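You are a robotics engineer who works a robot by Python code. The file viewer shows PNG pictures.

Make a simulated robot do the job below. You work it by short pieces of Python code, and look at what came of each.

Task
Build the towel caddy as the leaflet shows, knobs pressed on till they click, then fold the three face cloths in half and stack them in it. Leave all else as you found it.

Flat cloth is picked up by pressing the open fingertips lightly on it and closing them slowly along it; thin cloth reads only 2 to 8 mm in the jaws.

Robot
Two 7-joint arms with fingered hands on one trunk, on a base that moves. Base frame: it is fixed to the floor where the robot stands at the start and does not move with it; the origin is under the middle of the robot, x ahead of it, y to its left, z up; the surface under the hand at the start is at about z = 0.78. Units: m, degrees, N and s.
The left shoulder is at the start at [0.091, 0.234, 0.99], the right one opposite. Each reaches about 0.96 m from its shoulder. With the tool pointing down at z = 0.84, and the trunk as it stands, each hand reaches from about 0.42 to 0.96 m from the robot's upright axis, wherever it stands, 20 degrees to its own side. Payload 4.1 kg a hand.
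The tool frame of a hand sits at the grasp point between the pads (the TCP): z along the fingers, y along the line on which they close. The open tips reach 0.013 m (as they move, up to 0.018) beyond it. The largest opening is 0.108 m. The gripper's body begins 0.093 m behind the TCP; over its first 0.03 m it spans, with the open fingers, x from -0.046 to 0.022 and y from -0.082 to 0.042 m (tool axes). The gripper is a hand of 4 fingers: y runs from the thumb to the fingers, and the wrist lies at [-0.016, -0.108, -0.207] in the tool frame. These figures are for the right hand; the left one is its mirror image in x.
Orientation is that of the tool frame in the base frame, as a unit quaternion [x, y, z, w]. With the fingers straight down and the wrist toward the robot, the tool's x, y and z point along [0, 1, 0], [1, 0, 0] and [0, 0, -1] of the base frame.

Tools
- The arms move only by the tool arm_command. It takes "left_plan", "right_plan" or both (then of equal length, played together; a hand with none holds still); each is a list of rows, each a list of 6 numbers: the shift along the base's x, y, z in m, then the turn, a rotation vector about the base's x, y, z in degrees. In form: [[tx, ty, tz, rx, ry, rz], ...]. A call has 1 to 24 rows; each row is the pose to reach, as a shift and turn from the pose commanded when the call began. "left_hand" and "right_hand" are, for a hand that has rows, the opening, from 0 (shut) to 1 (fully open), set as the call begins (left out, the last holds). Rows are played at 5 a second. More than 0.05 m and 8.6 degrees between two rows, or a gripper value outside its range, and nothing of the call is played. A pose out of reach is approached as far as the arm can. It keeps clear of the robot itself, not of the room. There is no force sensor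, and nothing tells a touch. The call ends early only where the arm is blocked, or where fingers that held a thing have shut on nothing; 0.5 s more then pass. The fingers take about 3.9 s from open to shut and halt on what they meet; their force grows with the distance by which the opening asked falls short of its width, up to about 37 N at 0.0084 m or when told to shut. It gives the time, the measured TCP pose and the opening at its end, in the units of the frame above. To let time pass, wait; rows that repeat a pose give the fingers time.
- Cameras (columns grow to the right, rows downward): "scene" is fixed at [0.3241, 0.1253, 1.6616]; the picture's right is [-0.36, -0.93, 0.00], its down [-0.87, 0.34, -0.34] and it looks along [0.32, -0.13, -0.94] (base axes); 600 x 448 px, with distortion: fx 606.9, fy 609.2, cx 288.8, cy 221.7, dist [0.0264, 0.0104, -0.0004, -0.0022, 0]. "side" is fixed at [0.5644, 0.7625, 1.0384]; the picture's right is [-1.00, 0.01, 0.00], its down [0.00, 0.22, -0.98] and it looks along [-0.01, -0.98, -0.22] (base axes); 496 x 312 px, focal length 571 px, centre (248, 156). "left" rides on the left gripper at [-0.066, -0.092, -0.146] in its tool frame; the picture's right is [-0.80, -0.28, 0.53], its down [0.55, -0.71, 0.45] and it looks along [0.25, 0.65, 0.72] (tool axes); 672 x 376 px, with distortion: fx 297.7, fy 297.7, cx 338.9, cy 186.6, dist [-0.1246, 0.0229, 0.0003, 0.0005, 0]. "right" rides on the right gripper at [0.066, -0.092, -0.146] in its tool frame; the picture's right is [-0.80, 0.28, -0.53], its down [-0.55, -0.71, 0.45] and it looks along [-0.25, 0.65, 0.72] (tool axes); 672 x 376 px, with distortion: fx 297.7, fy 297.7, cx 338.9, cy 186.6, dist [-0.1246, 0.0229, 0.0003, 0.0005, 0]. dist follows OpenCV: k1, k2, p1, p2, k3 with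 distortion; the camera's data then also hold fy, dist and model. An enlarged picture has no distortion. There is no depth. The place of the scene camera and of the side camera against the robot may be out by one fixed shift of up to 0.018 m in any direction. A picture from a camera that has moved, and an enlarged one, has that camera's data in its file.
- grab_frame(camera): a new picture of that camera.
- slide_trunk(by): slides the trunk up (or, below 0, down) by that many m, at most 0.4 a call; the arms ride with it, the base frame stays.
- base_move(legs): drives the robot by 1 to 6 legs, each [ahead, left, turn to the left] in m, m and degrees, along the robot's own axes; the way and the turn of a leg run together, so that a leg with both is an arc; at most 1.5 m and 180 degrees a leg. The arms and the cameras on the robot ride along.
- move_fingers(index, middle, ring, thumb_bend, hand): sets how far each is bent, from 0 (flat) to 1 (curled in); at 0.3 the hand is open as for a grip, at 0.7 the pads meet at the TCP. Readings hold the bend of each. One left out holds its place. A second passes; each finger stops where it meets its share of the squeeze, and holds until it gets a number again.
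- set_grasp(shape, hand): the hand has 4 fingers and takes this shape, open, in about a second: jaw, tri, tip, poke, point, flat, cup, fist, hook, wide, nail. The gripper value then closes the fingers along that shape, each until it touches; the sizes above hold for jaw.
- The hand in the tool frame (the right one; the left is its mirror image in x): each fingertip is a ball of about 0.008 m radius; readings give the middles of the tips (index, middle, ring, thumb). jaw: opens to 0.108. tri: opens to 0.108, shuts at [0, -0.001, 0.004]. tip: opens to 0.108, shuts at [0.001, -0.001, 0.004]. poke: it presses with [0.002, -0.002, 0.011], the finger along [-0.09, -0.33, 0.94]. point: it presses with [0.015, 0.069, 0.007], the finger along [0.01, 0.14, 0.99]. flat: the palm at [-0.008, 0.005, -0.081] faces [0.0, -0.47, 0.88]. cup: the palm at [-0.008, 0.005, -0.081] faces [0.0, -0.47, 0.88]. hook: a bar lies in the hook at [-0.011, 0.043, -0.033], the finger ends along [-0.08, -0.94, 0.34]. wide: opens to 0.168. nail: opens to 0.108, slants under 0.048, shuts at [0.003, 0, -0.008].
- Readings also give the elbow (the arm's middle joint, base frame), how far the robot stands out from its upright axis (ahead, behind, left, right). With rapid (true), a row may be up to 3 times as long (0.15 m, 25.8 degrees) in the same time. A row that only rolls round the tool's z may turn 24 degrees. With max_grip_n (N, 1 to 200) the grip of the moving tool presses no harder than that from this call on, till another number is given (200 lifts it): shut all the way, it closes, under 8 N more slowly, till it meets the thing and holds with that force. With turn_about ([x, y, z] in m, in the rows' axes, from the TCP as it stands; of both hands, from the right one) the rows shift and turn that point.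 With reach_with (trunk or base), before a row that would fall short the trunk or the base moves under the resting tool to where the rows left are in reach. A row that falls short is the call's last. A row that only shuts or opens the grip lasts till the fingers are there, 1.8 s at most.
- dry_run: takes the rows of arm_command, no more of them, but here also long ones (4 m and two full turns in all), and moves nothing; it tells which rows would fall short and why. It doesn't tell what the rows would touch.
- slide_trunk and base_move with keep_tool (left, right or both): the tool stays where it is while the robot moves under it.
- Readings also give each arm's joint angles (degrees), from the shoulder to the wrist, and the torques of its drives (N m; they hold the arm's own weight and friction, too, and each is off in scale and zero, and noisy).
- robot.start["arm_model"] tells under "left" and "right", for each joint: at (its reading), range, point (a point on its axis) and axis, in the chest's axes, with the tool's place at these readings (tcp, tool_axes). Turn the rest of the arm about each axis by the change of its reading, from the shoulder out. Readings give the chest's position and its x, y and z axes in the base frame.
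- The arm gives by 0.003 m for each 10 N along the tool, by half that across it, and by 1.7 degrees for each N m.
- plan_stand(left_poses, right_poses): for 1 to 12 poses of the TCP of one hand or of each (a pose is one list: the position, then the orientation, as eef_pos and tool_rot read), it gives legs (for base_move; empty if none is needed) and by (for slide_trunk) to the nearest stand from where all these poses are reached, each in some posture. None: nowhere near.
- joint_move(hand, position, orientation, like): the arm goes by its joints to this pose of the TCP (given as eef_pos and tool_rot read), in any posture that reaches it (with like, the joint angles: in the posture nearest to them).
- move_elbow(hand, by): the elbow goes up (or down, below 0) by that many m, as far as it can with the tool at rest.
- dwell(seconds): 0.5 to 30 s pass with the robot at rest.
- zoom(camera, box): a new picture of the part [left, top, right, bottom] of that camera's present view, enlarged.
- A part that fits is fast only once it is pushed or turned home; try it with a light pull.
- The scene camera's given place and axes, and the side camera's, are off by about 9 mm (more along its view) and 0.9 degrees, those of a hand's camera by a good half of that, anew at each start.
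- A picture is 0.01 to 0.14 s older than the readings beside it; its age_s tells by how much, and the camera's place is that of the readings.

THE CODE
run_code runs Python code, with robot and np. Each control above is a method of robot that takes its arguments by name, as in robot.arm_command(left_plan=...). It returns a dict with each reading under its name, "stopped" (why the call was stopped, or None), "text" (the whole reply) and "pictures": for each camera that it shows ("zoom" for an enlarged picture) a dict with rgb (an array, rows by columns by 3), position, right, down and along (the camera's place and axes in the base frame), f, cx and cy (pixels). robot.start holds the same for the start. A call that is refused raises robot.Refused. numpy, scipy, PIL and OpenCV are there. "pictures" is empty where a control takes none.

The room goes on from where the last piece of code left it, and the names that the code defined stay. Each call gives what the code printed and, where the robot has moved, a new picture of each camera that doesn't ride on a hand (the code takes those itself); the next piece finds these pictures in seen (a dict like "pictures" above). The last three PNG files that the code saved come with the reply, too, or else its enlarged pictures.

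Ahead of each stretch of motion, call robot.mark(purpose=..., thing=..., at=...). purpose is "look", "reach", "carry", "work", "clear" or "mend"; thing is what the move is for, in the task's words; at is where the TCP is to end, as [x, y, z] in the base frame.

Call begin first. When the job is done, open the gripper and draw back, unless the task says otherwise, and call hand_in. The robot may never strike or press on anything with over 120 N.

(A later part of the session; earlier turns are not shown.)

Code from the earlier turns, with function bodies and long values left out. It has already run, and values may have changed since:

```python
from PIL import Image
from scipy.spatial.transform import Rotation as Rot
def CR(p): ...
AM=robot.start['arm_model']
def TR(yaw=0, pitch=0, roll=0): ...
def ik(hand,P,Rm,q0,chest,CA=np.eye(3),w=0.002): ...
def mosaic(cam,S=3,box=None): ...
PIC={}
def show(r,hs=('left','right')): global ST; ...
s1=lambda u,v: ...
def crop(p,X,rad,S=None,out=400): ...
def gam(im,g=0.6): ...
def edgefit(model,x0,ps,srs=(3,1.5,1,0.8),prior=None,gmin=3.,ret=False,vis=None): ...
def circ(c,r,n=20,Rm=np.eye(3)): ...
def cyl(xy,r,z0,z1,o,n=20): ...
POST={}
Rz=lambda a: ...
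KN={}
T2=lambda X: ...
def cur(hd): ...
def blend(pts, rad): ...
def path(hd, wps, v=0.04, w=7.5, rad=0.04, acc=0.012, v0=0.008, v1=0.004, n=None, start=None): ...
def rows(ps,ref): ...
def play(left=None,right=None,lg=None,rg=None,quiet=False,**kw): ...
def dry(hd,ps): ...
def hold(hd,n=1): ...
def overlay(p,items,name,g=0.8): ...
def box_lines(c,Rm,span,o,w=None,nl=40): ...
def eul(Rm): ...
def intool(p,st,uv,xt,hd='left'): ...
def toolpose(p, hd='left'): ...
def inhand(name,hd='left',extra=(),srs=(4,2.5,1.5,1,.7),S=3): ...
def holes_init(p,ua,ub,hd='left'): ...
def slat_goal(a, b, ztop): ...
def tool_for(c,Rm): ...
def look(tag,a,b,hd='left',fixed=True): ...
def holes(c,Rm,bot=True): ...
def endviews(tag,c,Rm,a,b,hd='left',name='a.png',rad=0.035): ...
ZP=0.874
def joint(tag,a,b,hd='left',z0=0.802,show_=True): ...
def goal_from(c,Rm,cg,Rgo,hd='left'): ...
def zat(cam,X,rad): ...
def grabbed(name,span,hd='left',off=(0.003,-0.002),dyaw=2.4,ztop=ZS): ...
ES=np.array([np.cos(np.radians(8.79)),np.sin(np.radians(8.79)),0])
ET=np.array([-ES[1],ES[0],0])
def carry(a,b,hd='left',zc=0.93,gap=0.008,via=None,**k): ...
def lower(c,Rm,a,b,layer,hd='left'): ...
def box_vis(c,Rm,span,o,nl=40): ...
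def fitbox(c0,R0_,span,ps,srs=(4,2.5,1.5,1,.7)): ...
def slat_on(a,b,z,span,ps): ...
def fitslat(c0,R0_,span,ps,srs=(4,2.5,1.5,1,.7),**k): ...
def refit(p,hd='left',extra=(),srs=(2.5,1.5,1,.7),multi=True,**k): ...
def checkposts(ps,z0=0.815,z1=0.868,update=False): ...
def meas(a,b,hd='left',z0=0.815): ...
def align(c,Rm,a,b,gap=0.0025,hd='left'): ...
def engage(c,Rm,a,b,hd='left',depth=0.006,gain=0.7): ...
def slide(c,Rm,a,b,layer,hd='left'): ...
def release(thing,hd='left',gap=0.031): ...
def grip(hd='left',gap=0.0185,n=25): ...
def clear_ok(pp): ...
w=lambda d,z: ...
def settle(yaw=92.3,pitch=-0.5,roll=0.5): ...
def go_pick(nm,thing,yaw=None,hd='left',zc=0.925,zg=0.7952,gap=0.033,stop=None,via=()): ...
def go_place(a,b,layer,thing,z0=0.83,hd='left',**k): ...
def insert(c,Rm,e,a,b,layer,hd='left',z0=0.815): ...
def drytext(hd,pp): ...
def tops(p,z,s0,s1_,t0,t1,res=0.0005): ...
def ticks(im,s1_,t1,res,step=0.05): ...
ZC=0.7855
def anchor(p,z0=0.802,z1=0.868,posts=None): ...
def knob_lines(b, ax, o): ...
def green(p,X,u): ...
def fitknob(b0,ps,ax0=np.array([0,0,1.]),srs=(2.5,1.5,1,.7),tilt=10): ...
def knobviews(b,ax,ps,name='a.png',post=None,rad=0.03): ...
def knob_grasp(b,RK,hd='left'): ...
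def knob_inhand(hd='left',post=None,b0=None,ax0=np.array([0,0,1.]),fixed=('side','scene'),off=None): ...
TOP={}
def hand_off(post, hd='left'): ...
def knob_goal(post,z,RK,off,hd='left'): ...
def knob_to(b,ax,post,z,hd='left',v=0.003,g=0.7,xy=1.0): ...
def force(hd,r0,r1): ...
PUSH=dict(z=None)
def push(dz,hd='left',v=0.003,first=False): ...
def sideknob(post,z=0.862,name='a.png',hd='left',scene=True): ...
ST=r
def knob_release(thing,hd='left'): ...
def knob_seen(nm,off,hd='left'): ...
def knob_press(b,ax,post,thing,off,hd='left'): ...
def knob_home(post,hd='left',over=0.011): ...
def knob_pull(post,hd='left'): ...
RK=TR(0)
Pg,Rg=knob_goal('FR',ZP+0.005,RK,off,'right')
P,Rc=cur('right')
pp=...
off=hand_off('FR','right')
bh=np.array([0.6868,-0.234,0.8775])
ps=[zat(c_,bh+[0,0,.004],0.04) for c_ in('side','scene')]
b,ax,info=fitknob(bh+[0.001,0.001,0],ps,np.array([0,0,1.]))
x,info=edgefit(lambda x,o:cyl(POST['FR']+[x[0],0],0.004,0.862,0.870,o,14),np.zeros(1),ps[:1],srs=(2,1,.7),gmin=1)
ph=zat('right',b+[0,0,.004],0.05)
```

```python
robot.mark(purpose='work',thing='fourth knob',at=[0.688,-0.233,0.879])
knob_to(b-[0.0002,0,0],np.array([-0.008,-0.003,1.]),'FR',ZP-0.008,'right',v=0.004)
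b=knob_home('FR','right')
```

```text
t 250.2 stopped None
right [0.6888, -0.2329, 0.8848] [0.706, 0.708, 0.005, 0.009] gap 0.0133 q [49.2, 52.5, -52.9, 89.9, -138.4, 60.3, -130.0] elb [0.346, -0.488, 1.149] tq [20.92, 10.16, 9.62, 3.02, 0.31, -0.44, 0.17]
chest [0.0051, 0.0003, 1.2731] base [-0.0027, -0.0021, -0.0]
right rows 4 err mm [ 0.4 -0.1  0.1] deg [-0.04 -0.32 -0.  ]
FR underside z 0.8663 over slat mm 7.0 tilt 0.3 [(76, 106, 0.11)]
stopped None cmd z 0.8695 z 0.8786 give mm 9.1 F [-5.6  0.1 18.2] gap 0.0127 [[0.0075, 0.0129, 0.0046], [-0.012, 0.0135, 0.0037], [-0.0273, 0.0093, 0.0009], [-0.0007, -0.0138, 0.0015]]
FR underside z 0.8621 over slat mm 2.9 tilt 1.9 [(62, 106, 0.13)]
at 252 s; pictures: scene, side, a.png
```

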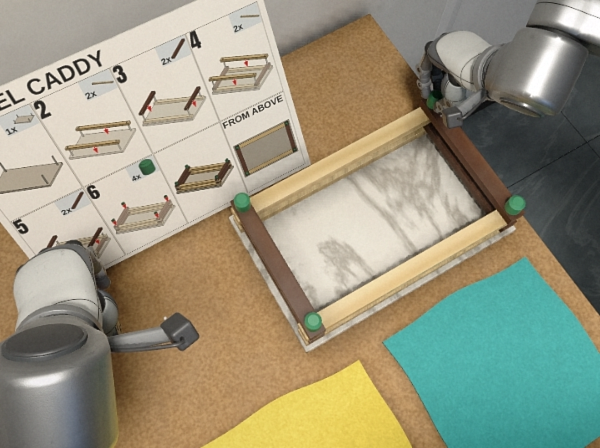

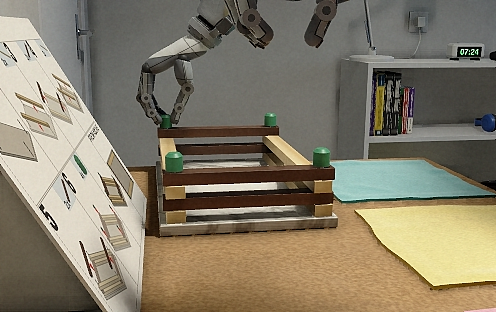

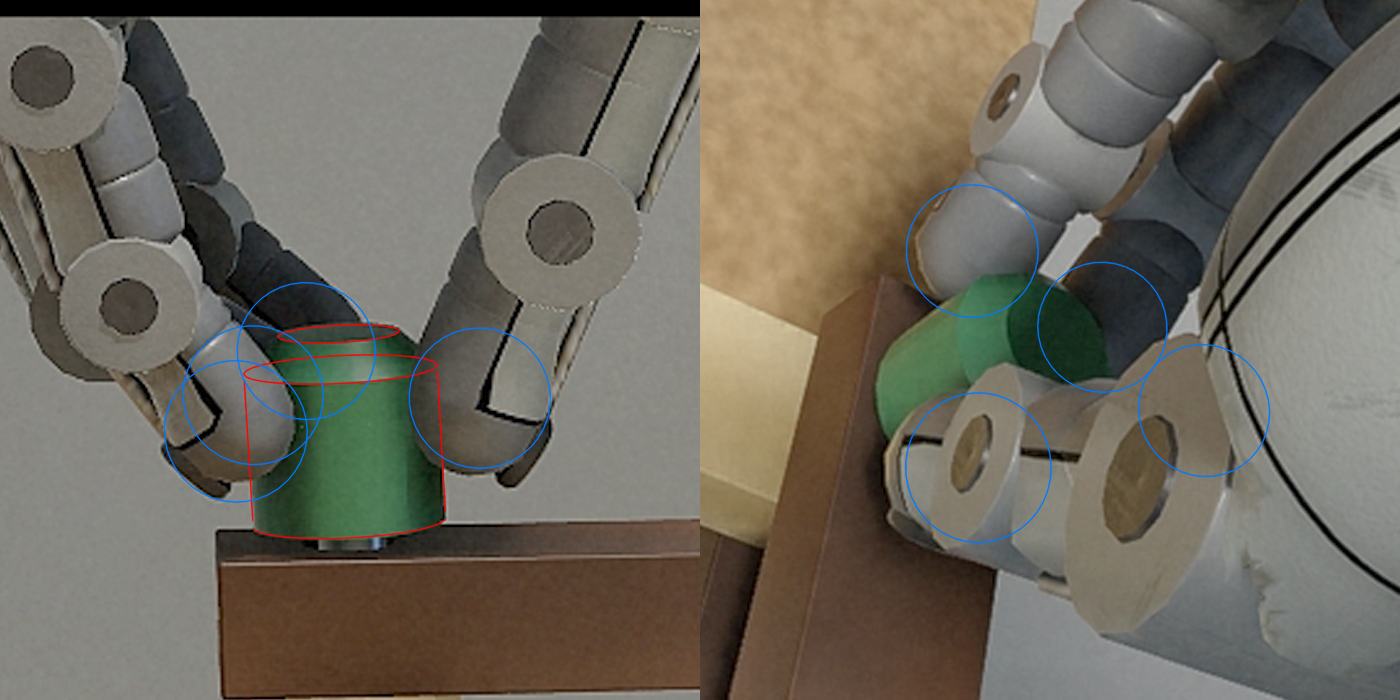

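```python
P,Rc=cur('right');PUSH['z']-=0.005
r=play(right=path('right',[(P+[-0.0015,0,-0.005],None,0.003)],v0=0.002,v1=0.002),quiet=True)
print(r['right_eef_pos'],PUSH['z'],force('right',PUSH['r0'],r).round(1),r['right_finger_gap'],r['right_fingertips'])
b=sideknob('FR',hd='right')
```

```text
[0.6878, -0.2312, 0.8776] 0.8645416609932052 [-2.  -0.4 24.6] 0.0128 [[0.0075, 0.0129, 0.0046], [-0.0096, 0.0153, 0.0037], [-0.0273, 0.0093, 0.0009], [-0.0007, -0.0138, 0.0015]]
FR underside z 0.8612 over slat mm 1.9 tilt 1.4 [(65, 106, 0.11)]
at 253 s; pictures: scene, side, a.png
```

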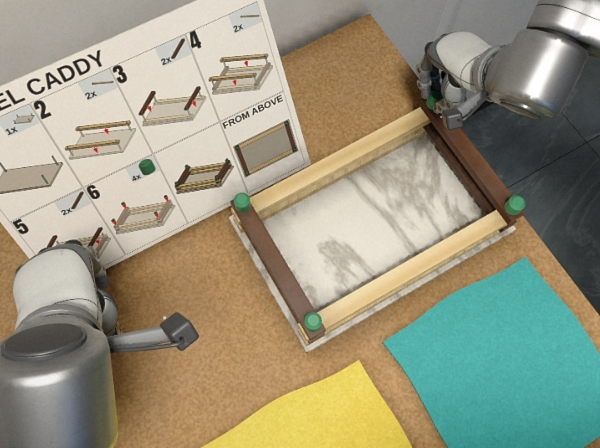

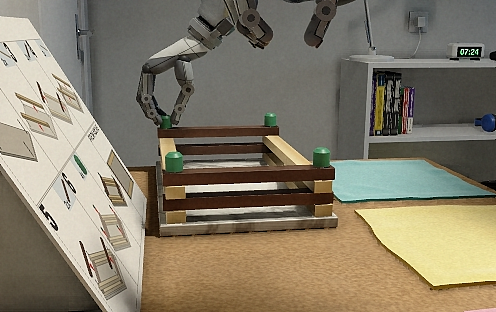

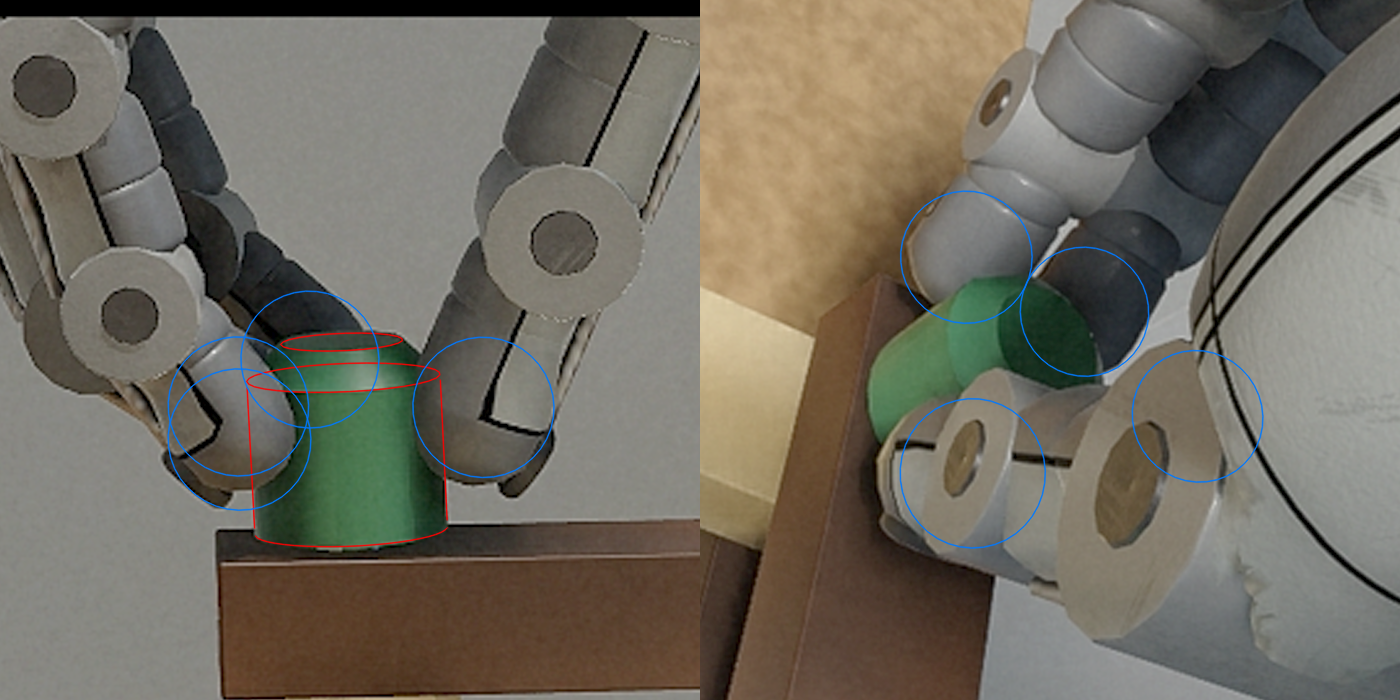

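```python
b=knob_pull('FR','right')
```

```text
stopped None cmd z 0.8818 z 0.8795 give mm -2.3 F [ 5.   4.2 -6.9] gap 0.0122 [[0.0071, 0.0136, 0.0035], [-0.0096, 0.0153, 0.0037], [-0.0273, 0.0093, 0.0009], [-0.0007, -0.0138, 0.0015]]
FR underside z 0.8613 over slat mm 2.1 tilt 0.6 [(69, 106, 0.11)]
at 255 s; pictures: scene, side, a.png
```

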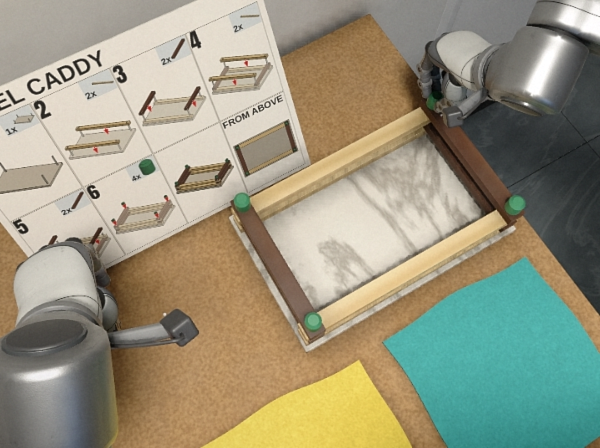

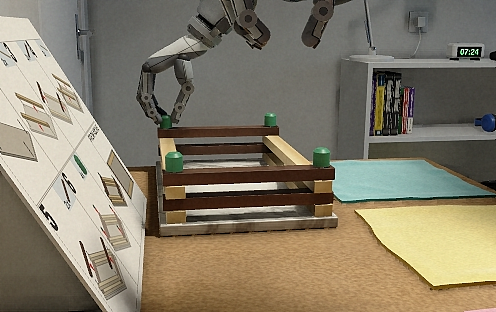

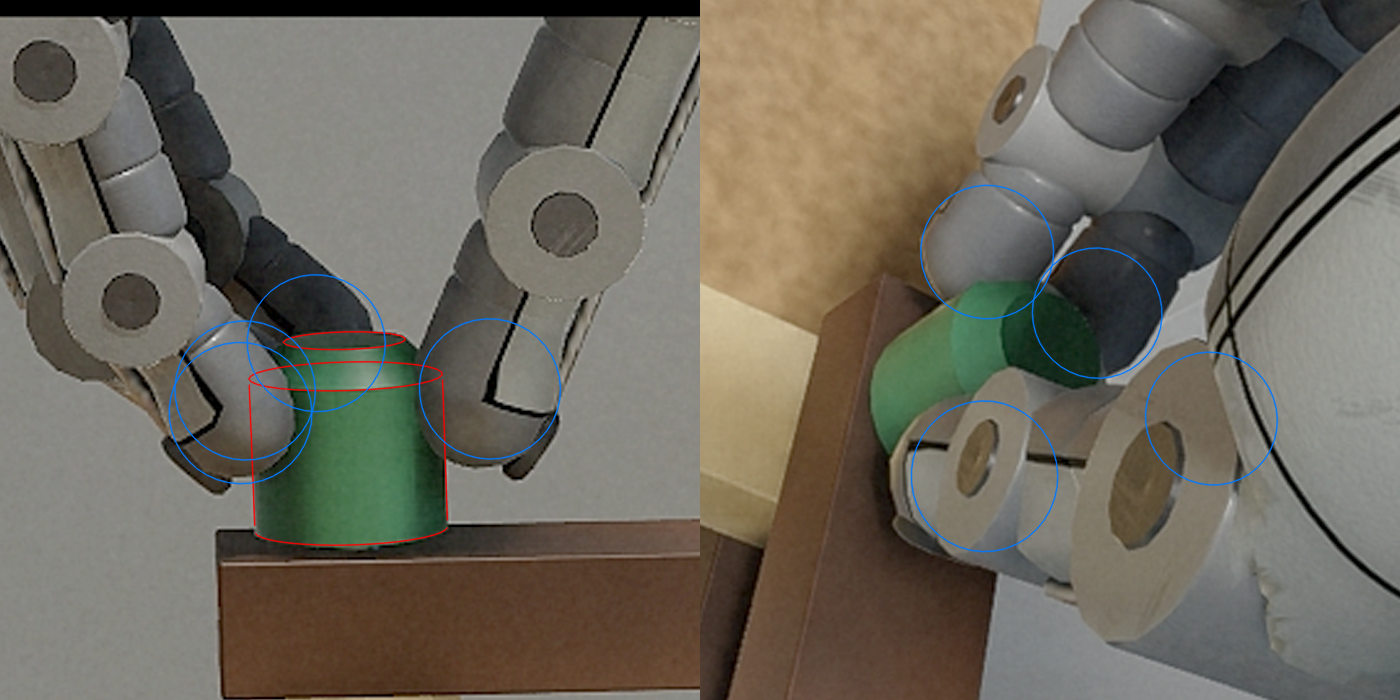

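```python
knob_release('fourth knob','right')
ims=[]
for post in ('NL','FL','NR','FR'):
    b=sideknob(post,hd='right',name='tmp.png')
    b0=np.r_[POST[post],0.866];q=crop(zat('side',b0,0.03),b0,0.025,out=800);q['rgb']=gam(q['rgb'],.6);ims.append(q['rgb'])
import os;os.remove('tmp.png')
Image.fromarray(np.vstack([np.hstack(ims[:2]),np.hstack(ims[2:])])).save('a.png')
```

```text
gap 0.0317 [0.6868, -0.2317, 0.8789]
NL underside z 0.8617 over slat mm 1.7 tilt -0.0 [(88, 106, 0.12)]
FL underside z 0.862 over slat mm 1.9 tilt 0.0 [(96, 106, 0.09)]
Traceback (most recent call last):
  File "code102", line 4, in <module>
    b=sideknob(post,hd='right',name='tmp.png')
  File "code74", line 12, in sideknob
    q2=crop(zat(hd,b0+[0,0,.02],0.05),b0+[0,0,0.02],0.04,out=700);q2['rgb']=gam(q2['rgb'],.7)
            ~~~^^^^^^^^^^^^^^^^^^^^^^
  File "code25", line 8, in zat
    return zoomraw(cam,(x0,y0,x0+2*r_*W/Hh,y0+2*r_))
  File "code7", line 3, in zoomraw
    p=dict(robot.zoom(camera=cam,box=[float(b) for b in box])['pictures']['zoom']);p['cx']-=.5;p['cy']-=.5;p['cam']=cam;return p
           ~~~~~~~~~~^^^^^^^^^^^^^^^^^^^^^^^^^^^^^^^^^^^^^^^^
Refused: -168.4611835178863 is not a number from 0 to 672
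at 256 s; pictures: scene, side, tmp.png
```

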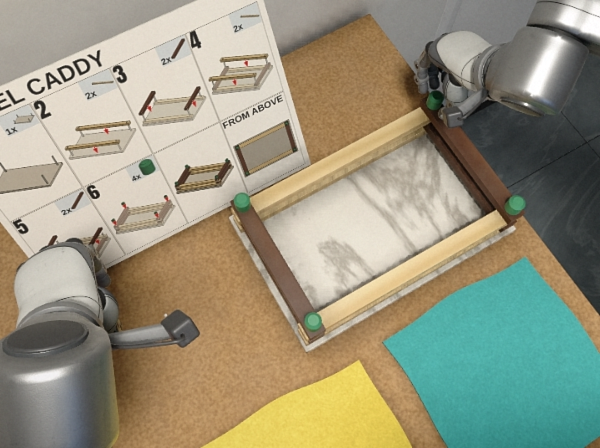

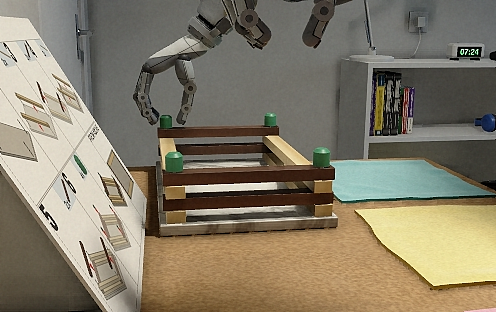

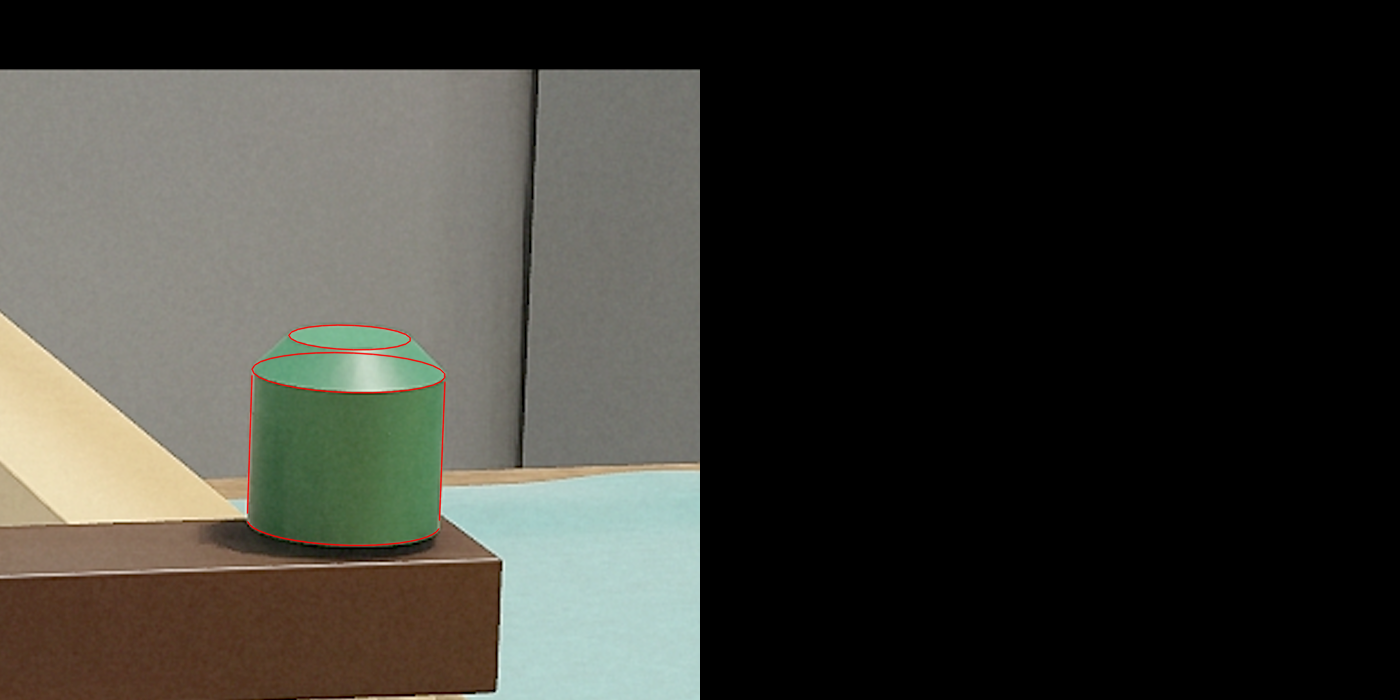

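```python
def knobs4(name='a.png'):
    ims=[]
    for post in ('NL','FL','NR','FR'):
        b0=np.r_[POST[post],0.8617];p=zat('side',b0+[0,0,.01],0.04)
        x,info=edgefit(lambda x,o:knob_lines(b0+[x[0],0,x[1]],np.array([x[2],0,1.]),o),np.zeros(3),[p],srs=(3,1.5,1,.7),gmin=1.2,vis=green,prior=lambda x:x*[50,50,5])
        print(post,'dx mm',round(x[0]*1000,1),'z',round(b0[2]+x[1],4),'over slat',round((b0[2]+x[1]-TOP[post[1]][0][2])*1000,1),'tilt',np.degrees(x[2]).round(1),info)
        q=crop(p,b0+[0,0,.005],0.022,out=700);q['rgb']=gam(q['rgb'],.6);ims.append(q['rgb'])
    Image.fromarray(np.vstack([np.hstack(ims[:2]),np.hstack(ims[2:])])).save(name)
knobs4()
```

```text
NL dx mm 0.2 z 0.8618 over slat 1.7 tilt -0.0 [(84, 106, 0.09)]
FL dx mm 0.1 z 0.862 over slat 2.0 tilt 0.1 [(95, 106, 0.1)]
NR dx mm 0.5 z 0.8612 over slat 1.9 tilt 0.1 [(93, 106, 0.1)]
FR dx mm 0.4 z 0.8614 over slat 2.1 tilt 0.1 [(97, 106, 0.09)]
at 256 s; pictures: a.png
```

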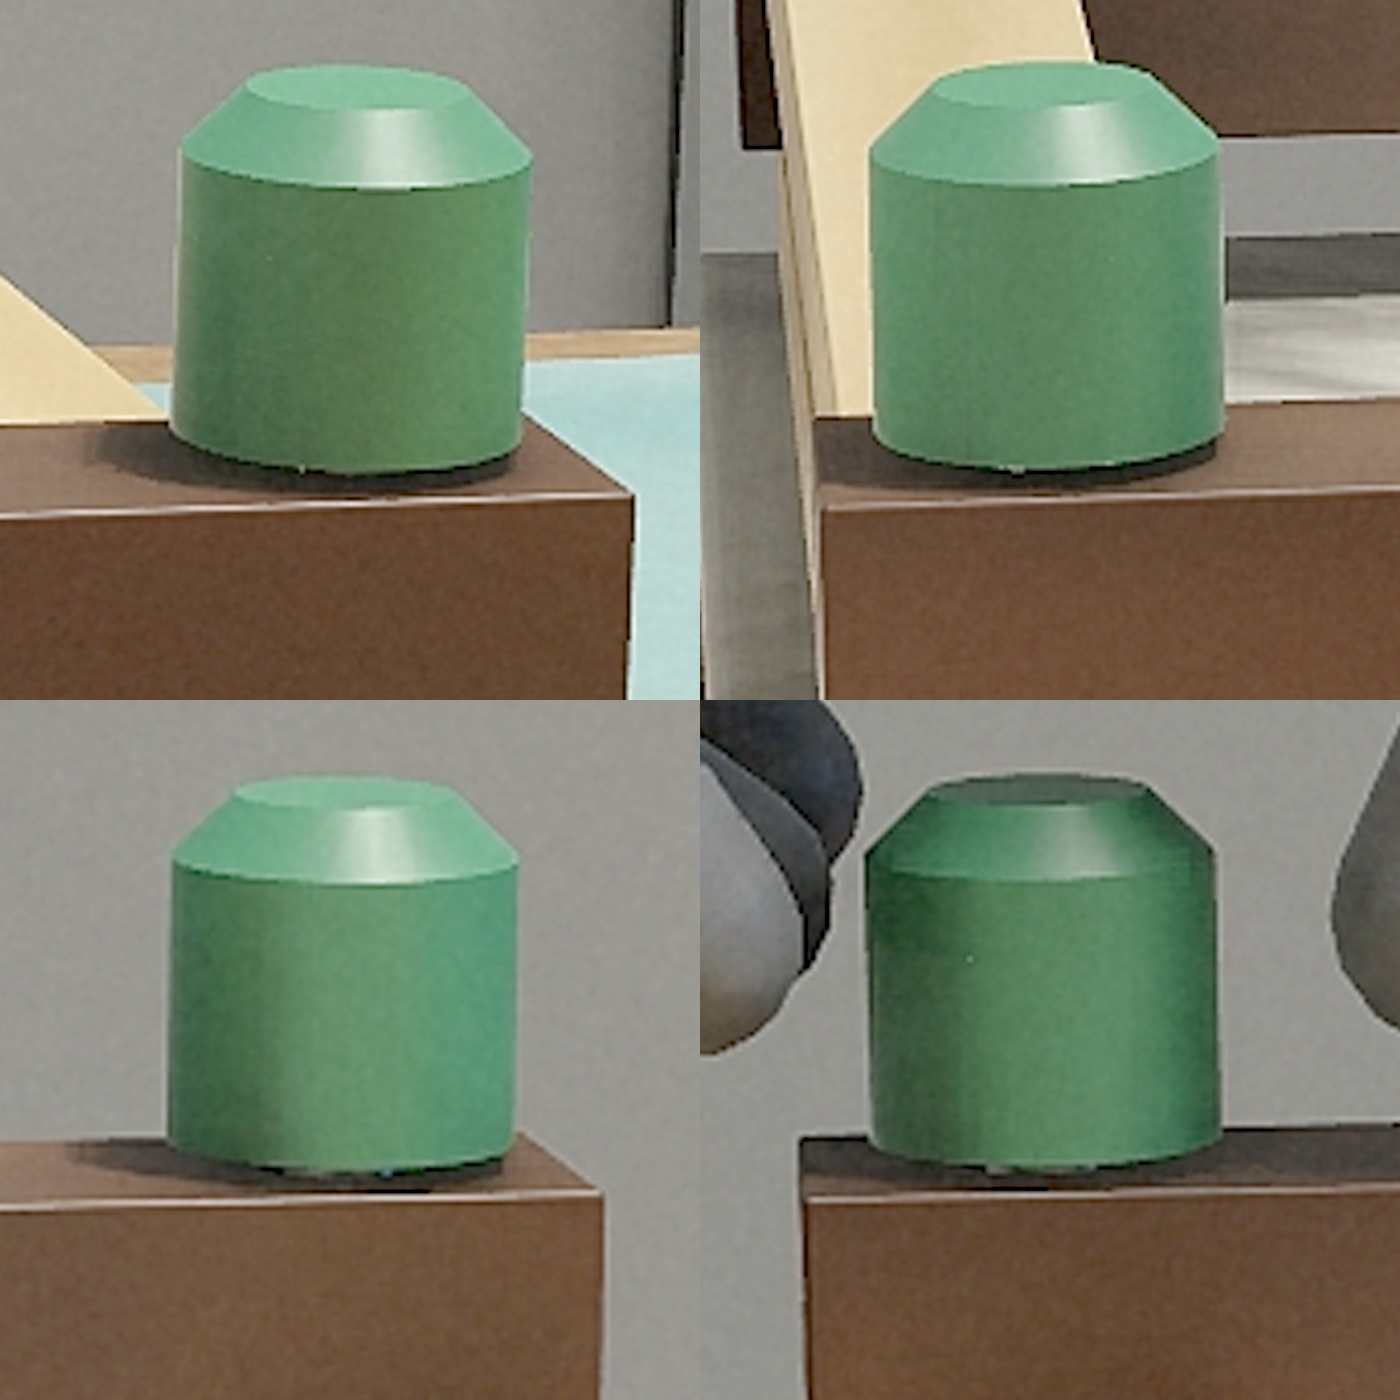

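```python
p=mosaic('scene',3);Image.fromarray(p['rgb']).save('a.png')
p2=mosaic('side',3);Image.fromarray(p2['rgb']).save('b.png')
print([k for k in ST.keys()])
```

```text
['stopped', 'text', 'time_s', 'left_eef_pos', 'left_tool_rot', 'left_finger_gap', 'left_shape', 'left_bend', 'left_fingertips', 'left_joint angles', 'left_joint torques', 'left_elbow', 'right_eef_pos', 'right_tool_rot', 'right_finger_gap', 'right_shape', 'right_bend', 'right_fingertips', 'right_joint angles', 'right_joint torques', 'right_elbow', "right joints allow a turn about the tool's z of", 'trunk travel left (down, up)', 'robot x, y, heading', 'stands out', 'chest position', 'chest axes', 'pictures']
at 256 s; pictures: a.png, b.png
```

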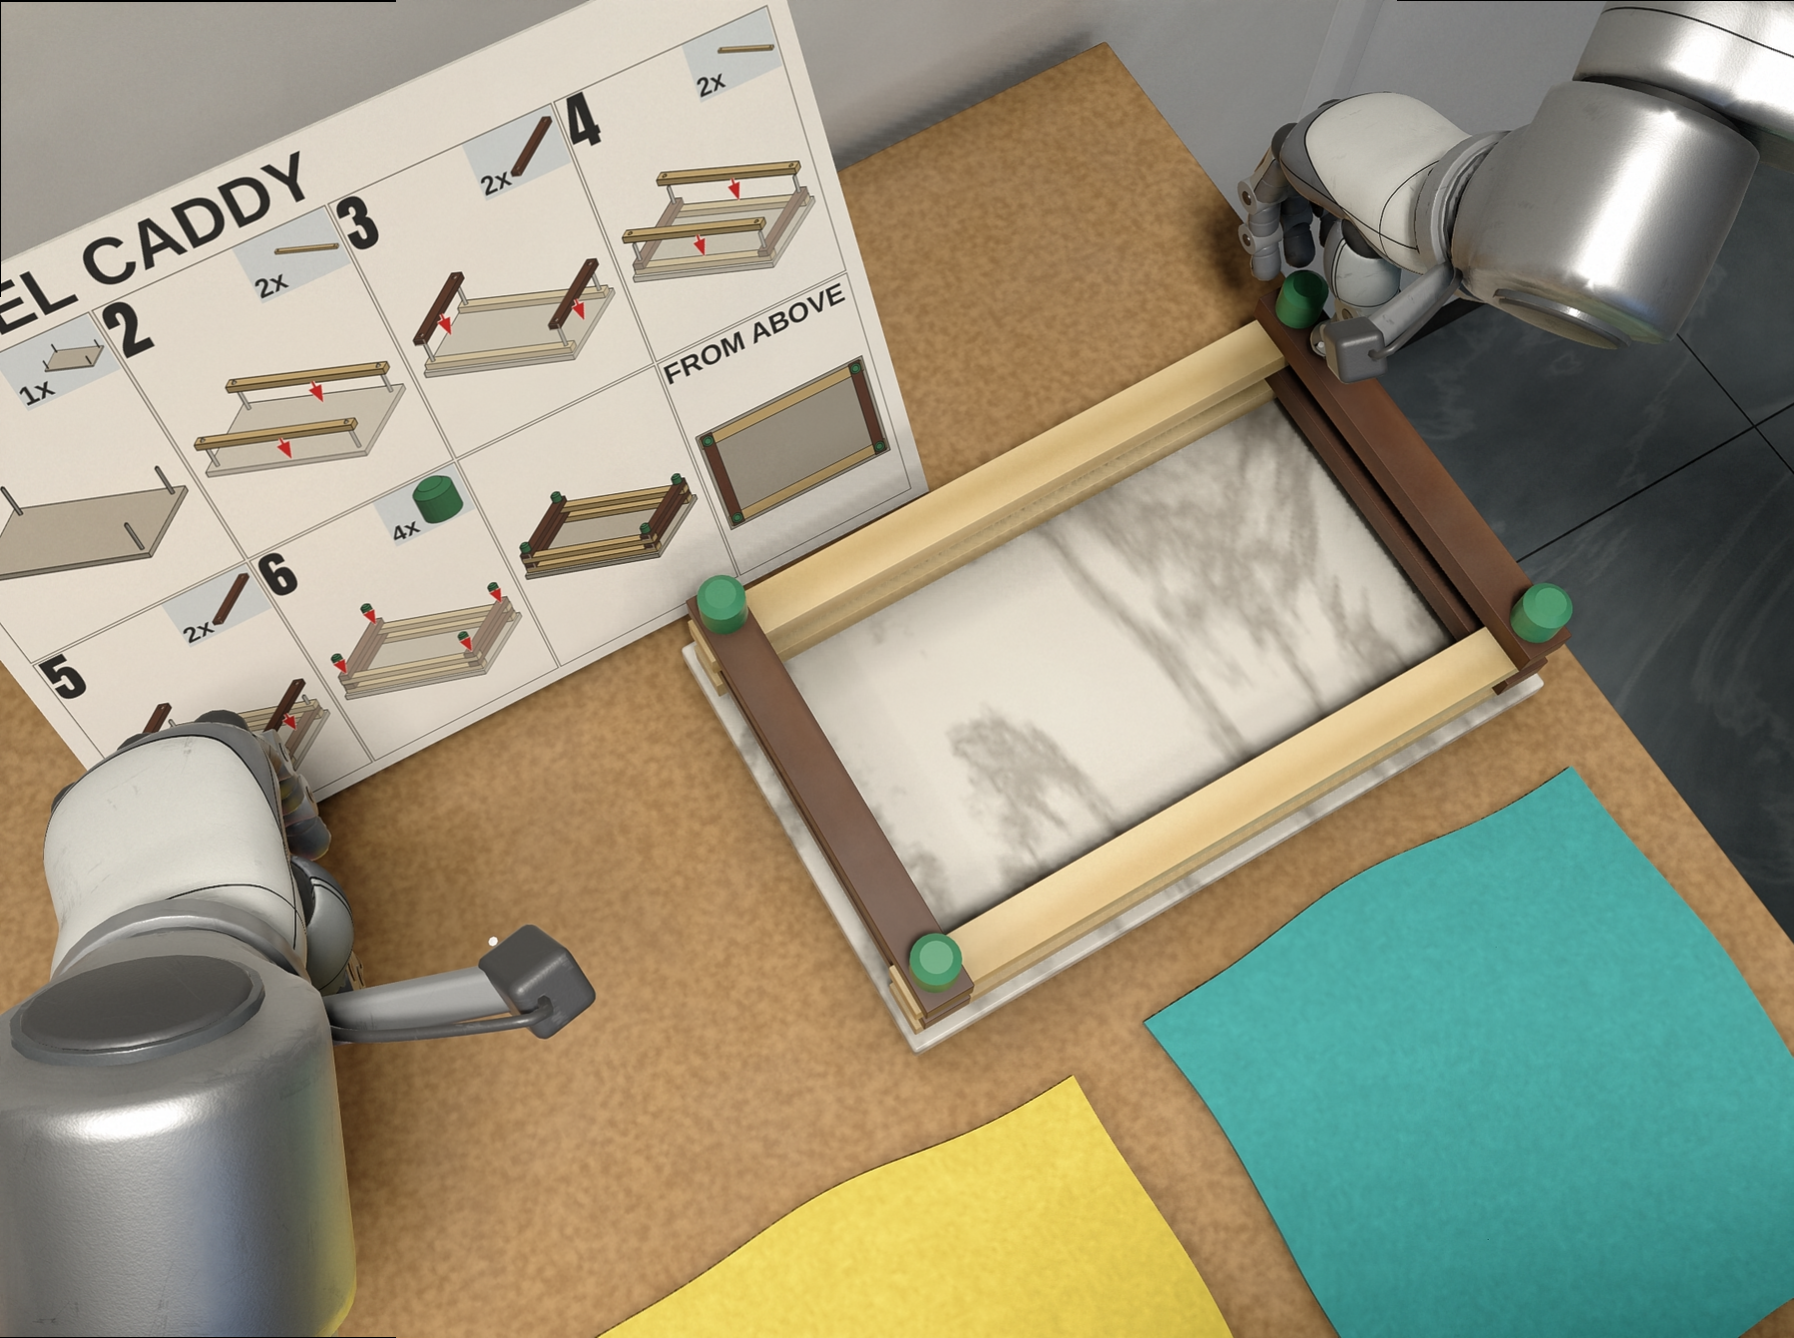

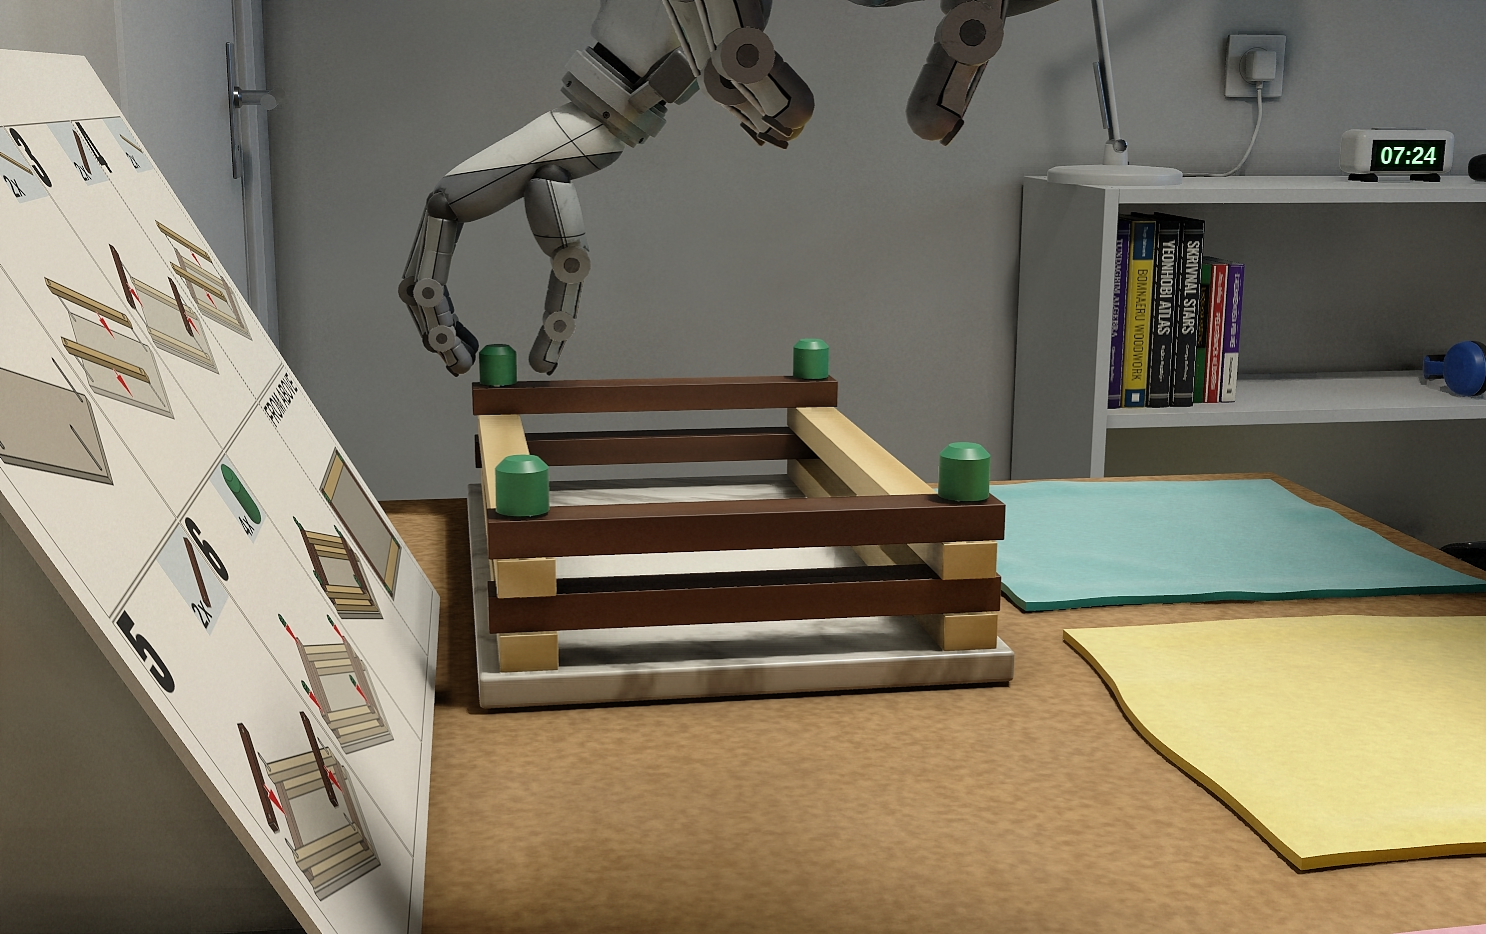

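```python
def W(s,t,z): return ES[:3]*s+ET[:3]*t+np.array([0,0,z]) if len(ES)==3 else np.r_[ES*s+ET*t,z]
YAW=8.79
CL={'teal':(0.275,-0.2235),'yellow':(0.273,0.0685),'pink':(0.2745,0.368)}
HS=0.10
def seqposes(nm,sg):
    s,t=CL[nm];tc=-0.1765
    return [(W(s,t+sg*HS,0.80),TR(YAW)),(W(s,t+sg*HS,0.88),TR(YAW)),(W(s+0.03,t+sg*HS,0.97),TR(YAW)),(W(0.5,(t+tc)/2+sg*HS,0.99),TR(YAW,-10)),(W(0.66,tc+sg*HS,0.95),TR(YAW,-20)),(W(0.53,tc+sg*HS,0.84),TR(YAW,-30)),(W(0.49,tc+sg*HS,0.93),TR(YAW,-20))]
def chestof(sb,tb,hd_,z):
    CA=Rot.from_euler('z',hd_,degrees=True).as_matrix();return W(sb,tb,z)+CA@[0.007,0.001,0],CA
def evalstand(sb,tb,hd_,z,names=('teal','yellow','pink'),verbose=False):
    ch,CA=chestof(sb,tb,hd_,z);out=[]
    res={}
    for h_,sg in(('left',1),('right',-1)):
        q=np.array(ST[h_+'_joint angles']);rg=np.array(AM[h_]['range']);res[h_]=[]
        for nm in names:
            for P,Rm in seqposes(nm,sg):
                q,e,pts=ik(h_,P,Rm,q,ch,CA);res[h_].append((nm,q,e,pts,np.min(np.minimum(q-rg[:,0],rg[:,1]-q))))
    for i in range(len(res['left'])):
        l,r=res['left'][i],res['right'][i]
        A=np.vstack([np.linspace(l[3][k],l[3][k+1],8) for k in range(2,6)]);B=np.vstack([np.linspace(r[3][k],r[3][k+1],8) for k in range(2,6)])
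        d=np.linalg.norm(A[:,None]-B[None],axis=2).min()
        out.append((l[2],r[2],l[4],r[4],d))
        if verbose: print(l[0],l[1].round(0),r[1].round(0),'err',round(l[2],4),round(r[2],4),'d',round(d,3),'elbz',l[3][3][2].round(2),r[3][3][2].round(2))
    return np.array(out)
for sb in(-0.15,-0.22):
  for tb in (-0.1,0.0,0.09):
    for z in (1.15,1.273):
        o=evalstand(sb,tb,YAW,z);print(sb,tb,z,[('err %.3f lim %.0f d %.2f'%(o[k*7:k*7+7,:2].max(),o[k*7:k*7+7,2:4].min(),o[k*7:k*7+7,4].min())) for k in range(3)])
print(ST['stands out'])
```

```text
-0.15 -0.1 1.15 ['err 0.004 lim 0 d 0.22', 'err 0.047 lim 0 d 0.16', 'err 0.004 lim 0 d 0.22']
-0.15 -0.1 1.273 ['err 0.010 lim 0 d 0.21', 'err 0.010 lim 0 d 0.21', 'err 0.024 lim 0 d 0.21']
-0.15 0.0 1.15 ['err 0.000 lim 0 d 0.23', 'err 0.041 lim 0 d 0.20', 'err 0.287 lim 0 d 0.23']
-0.15 0.0 1.273 ['err 0.002 lim 0 d 0.23', 'err 0.002 lim 0 d 0.23', 'err 0.002 lim 0 d 0.23']
-0.15 0.09 1.15 ['err 0.000 lim 6 d 0.23', 'err 0.037 lim 0 d 0.23', 'err 0.348 lim 0 d 0.23']
-0.15 0.09 1.273 ['err 0.000 lim 1 d 0.23', 'err 0.000 lim 1 d 0.23', 'err 0.000 lim 1 d 0.23']
-0.22 -0.1 1.15 ['err 0.003 lim 0 d 0.22', 'err 0.003 lim 0 d 0.22', 'err 0.003 lim 0 d 0.22']
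-0.22 -0.1 1.273 ['err 0.008 lim 0 d 0.21', 'err 0.008 lim 0 d 0.21', 'err 0.025 lim 0 d 0.21']
-0.22 0.0 1.15 ['err 0.000 lim 0 d 0.23', 'err 0.000 lim 0 d 0.23', 'err 0.000 lim 0 d 0.23']
-0.22 0.0 1.273 ['err 0.001 lim 0 d 0.23', 'err 0.001 lim 0 d 0.23', 'err 0.001 lim 0 d 0.23']
-0.22 0.09 1.15 ['err 0.000 lim 8 d 0.23', 'err 0.000 lim 1 d 0.23', 'err 0.000 lim 4 d 0.23']
-0.22 0.09 1.273 ['err 0.016 lim 0 d 0.23', 'err 0.016 lim 0 d 0.23', 'err 0.016 lim 0 d 0.23']
[0.75, 0.29, 0.62, 0.57]
at 256 s; pictures: none, as the robot has not moved
```

```python
o=evalstand(-0.19,0.06,YAW,1.20,verbose=True)
import itertools
best=[]
for sb,tb,z,hd_ in itertools.product((-0.17,-0.20,-0.23),(0.0,0.05,0.10),(1.15,1.21,1.273),(YAW,0)):
    o=evalstand(sb,tb,hd_,z);best.append((o[:,:2].max().round(4),o[:,2:4].min().round(1),sb,tb,z,hd_))
for b_ in sorted(best,key=lambda a:(a[0],-a[1]))[:12]: print(b_)
```

```text
teal [  76.    4. -101.  104.   35.  -92.  126.] [  15.   84.  -40.  121. -140.   47. -122.] err 0.0 0.0 d 0.232 elbz 1.09 1.15
teal [  93.    7. -101.  112.   50.  -88.  133.] [  21.   94.  -39.  126. -129.   47. -122.] err 0.0 0.0 d 0.232 elbz 1.21 1.22
teal [106.  12. -97. 113.  61. -82. 130.] [  46.  101.  -54.  123. -113.   48. -129.] err 0.0 0.0 d 0.232 elbz 1.31 1.29
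teal [ 93.  15. -91.  89.  45. -78. 104.] [  80.   81.  -86.   97. -116.   40. -128.] err 0.0 0.0 d 0.232 elbz 1.23 1.28
teal [ 80.   3. -81.  48.  25. -58.  84.] [  83.   59.  -96.   65. -120.   22. -125.] err 0.0 0.0 d 0.232 elbz 1.13 1.25
teal [ 53.   4. -73.  70. -17. -73.  92.] [  22.   52.  -23.   96. -164.   38. -136.] err 0.0 0.0 d 0.232 elbz 0.97 0.99
teal [ 73.  14. -84.  92.  16. -87. 100.] [  50.   76.  -56.  107. -146.   46. -115.] err 0.0 0.0 d 0.232 elbz 1.1 1.18
yellow [  2.   7. -39. 128. -16. -96.  35.] [  83.   39. -106.  125. -147.   78.  -60.] err 0.0 0.0 d 0.232 elbz 0.82 1.2
yellow [   8.   -4.  -32.  134.  -21. -110.   22.] [  93.   44. -103.  131. -137.   78.  -61.] err 0.0 0.0 d 0.232 elbz 0.83 1.28
yellow [  21.  -23.  -16.  131.  -33. -115.   -0.] [ 101.   52.  -97.  129. -123.   74.  -73.] err 0.0086 0.0 d 0.222 elbz 0.88 1.34
yellow [ 85.  36. -88. 108.  38. -79. 100.] [  87.   66.  -87.  103. -127.   55. -107.] err 0.0 0.0 d 0.232 elbz 1.22 1.29
yellow [ 80.   3. -81.  48.  25. -58.  84.] [  83.   59.  -96.   65. -120.   22. -125.] err 0.0 0.0 d 0.232 elbz 1.13 1.25
yellow [ 53.   4. -73.  70. -17. -73.  92.] [  22.   52.  -23.   96. -164.   38. -136.] err 0.0 0.0 d 0.232 elbz 0.97 0.99
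yellow [ 73.  14. -84.  92.  16. -87. 100.] [  50.   76.  -56.  107. -146.   46. -115.] err 0.0 0.0 d 0.232 elbz 1.1 1.18
pink [ 14.  88. -60. 128.   9. -43.  86.] [  97.   -4. -103.   83. -123.   73.  -60.] err 0.0 0.0 d 0.232 elbz 1.17 1.21
pink [ 14.  97. -52. 137.  21. -44.  82.] [ 108.    0. -100.   88. -113.   72.  -61.] err 0.0 0.0 d 0.232 elbz 1.23 1.29
pink [  5.  96. -21. 139.  47. -55.  66.] [ 116.    7.  -97.   88. -104.   71.  -70.] err 0.0 0.0 d 0.232 elbz 1.23 1.35
pink [ 72.  54. -79. 117.  34. -74.  89.] [  98.   45.  -95.   98. -126.   61.  -91.] err 0.0 0.0 d 0.232 elbz 1.19 1.32
pink [ 80.   3. -81.  48.  25. -58.  84.] [  83.   59.  -96.   65. -120.   22. -125.] err 0.0 0.0 d 0.232 elbz 1.13 1.25
pink [ 53.   4. -73.  70. -17. -73.  92.] [  22.   52.  -23.   96. -164.   38. -136.] err 0.0 0.0 d 0.232 elbz 0.97 0.99
pink [ 73.  14. -84.  92.  16. -87. 100.] [  50.   76.  -56.  107. -146.   46. -115.] err 0.0 0.0 d 0.232 elbz 1.1 1.18
(np.float64(0.0), np.float64(2.1), -0.17, 0.1, 1.273, 8.79)
(np.float64(0.0), np.float64(2.1), -0.17, 0.1, 1.273, 0)
(np.float64(0.0), np.float64(0.6), -0.23, 0.05, 1.15, 8.79)
(np.float64(0.0), np.float64(0.0), -0.17, 0.05, 1.273, 8.79)
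(np.float64(0.0), np.float64(0.0), -0.17, 0.05, 1.273, 0)
(np.float64(0.0), np.float64(0.0), -0.2, 0.05, 1.273, 8.79)
(np.float64(0.0), np.float64(0.0), -0.2, 0.05, 1.273, 0)
(np.float64(0.0), np.float64(0.0), -0.23, 0.05, 1.21, 0)
(np.float64(0.0001), np.float64(2.5), -0.2, 0.1, 1.273, 0)
(np.float64(0.0001), np.float64(0.0), -0.23, 0.0, 1.15, 8.79)
(np.float64(0.0001), np.float64(0.0), -0.23, 0.0, 1.21, 8.79)
(np.float64(0.0001), np.float64(0.0), -0.23, 0.05, 1.21, 8.79)
at 256 s; pictures: none, as the robot has not moved
```

```python
print(ST['left_fingertips'],ST['right_fingertips'],ST['left_bend'])
P,Rc=cur('right')
robot.mark(purpose='clear',thing='fourth knob',at=[0.56,-0.28,1.0])
play(right=path('right',[(P+[0,0,0.07],Rc,0.02),((0.56,-0.285,1.0),TR(0))],rad=0.05))
Pl=cur('left')[0]
robot.mark(purpose='reach',thing='teal face cloth',at=list(map(float,W(0.275,-0.3235,0.797))))
r=robot.base_move(legs=[[-0.19,0.015,8.8]]);show(r);print(r['text'][:300]);print(r['chest axes'],r['stands out'])
print('base s,t',np.array(r['robot x, y, heading'][:2])@ES[:2],np.array(r['robot x, y, heading'][:2])@ET[:2])
```

```text
[[-0.0091, 0.0236, 0.0039], [0.0101, 0.0231, 0.0034], [0.0275, 0.0247, 0.0012], [0.0018, -0.0246, 0.0023]] [[0.0087, 0.0234, 0.0043], [-0.0104, 0.0244, 0.0038], [-0.0267, 0.0238, 0.0], [-0.0019, -0.0248, 0.0037]] [0.58, 0.58, 0.58, 0.57]
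t 258.5 stopped None
right [0.56, -0.2858, 1.0008] [0.706, 0.708, 0.001, 0.0] gap 0.0317 q [45.5, 74.8, -44.9, 118.9, -126.7, 69.1, -123.2] elb [0.261, -0.577, 1.237] tq [16.58, 11.55, 9.33, 0.9, 0.39, -0.34, 0.11]
chest [0.004, -0.0003, 1.2728] base [-0.0027, -0.0021, -0.0]
right rows 9 err mm [-0.  -0.8  0.8] deg [ 0.08 -0.08  0.16]
t 260.5 stopped None
left [0.2809, 0.3383, 1.0312] [0.591, 0.807, -0.001, 0.003] gap 0.0325 q [93.8, 79.9, -118.7, 144.3, 30.2, -65.0, 113.0] elb [0.013, 0.585, 1.39] tq [13.06, 0.53, 6.76, 2.17, -1.3, 0.26, -0.14]
right [0.4047, -0.196, 1.0018] [0.65, 0.76, 0.001, 0.001] gap 0.0317 q [45.5, 74.9, -44.9, 118.9, -126.6, 69.2, -123.2] elb [0.156, -0.529, 1.237] tq [16.52, 11.37, 9.19, 0.66, 0.3, -0.54, 0.12]
chest [-0.1887, 0.0004, 1.2728] base [-0.1913, 0.0007, 8.7]
time_s: 260.5
left_eef_pos: [0.2809, 0.3383, 1.0312]
left_tool_rot: [0.591, 0.807, -0.001, 0.003]
left_finger_gap: 0.0325
left_shape: jaw
left_bend: [0.58, 0.58, 0.58, 0.57]
left_fingertips: [[-0.0091, 0.0236, 0.0039], [0.0101, 0.0231, 0.0034], [0.0275, 0.0247, 0.0012], [0.0018, -0.0246, 0.0023]]
le
[[0.9879, 0.1549, -0.0019], [-0.1549, 0.9879, 0.0], [0.0018, 0.0003, 1.0]] [0.62, 0.29, 0.62, 0.65]
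base s,t -0.18894622505627146 0.029924973466735436
at 260 s; pictures: scene, side
```

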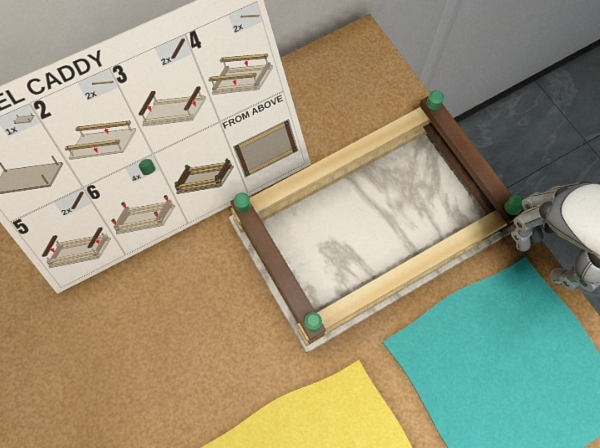

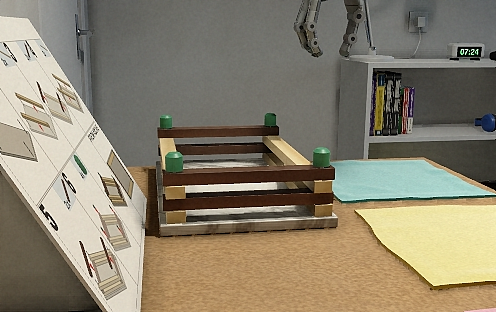

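```python
pl_=mosaic('left',2);pr_=mosaic('right',2);ps_=mosaic('scene',2)
res=0.001
ims=[ticks(tops(p,ZC,0.1,0.7,-0.42,0.55,res),0.7,0.55,res) for p in (pl_,pr_,ps_)]
Image.fromarray(np.vstack(ims)).save('a.png')
PIC['clothL']=pl_;PIC['clothR']=pr_;PIC['clothS']=ps_
```

```text
at 260 s; pictures: a.png
```

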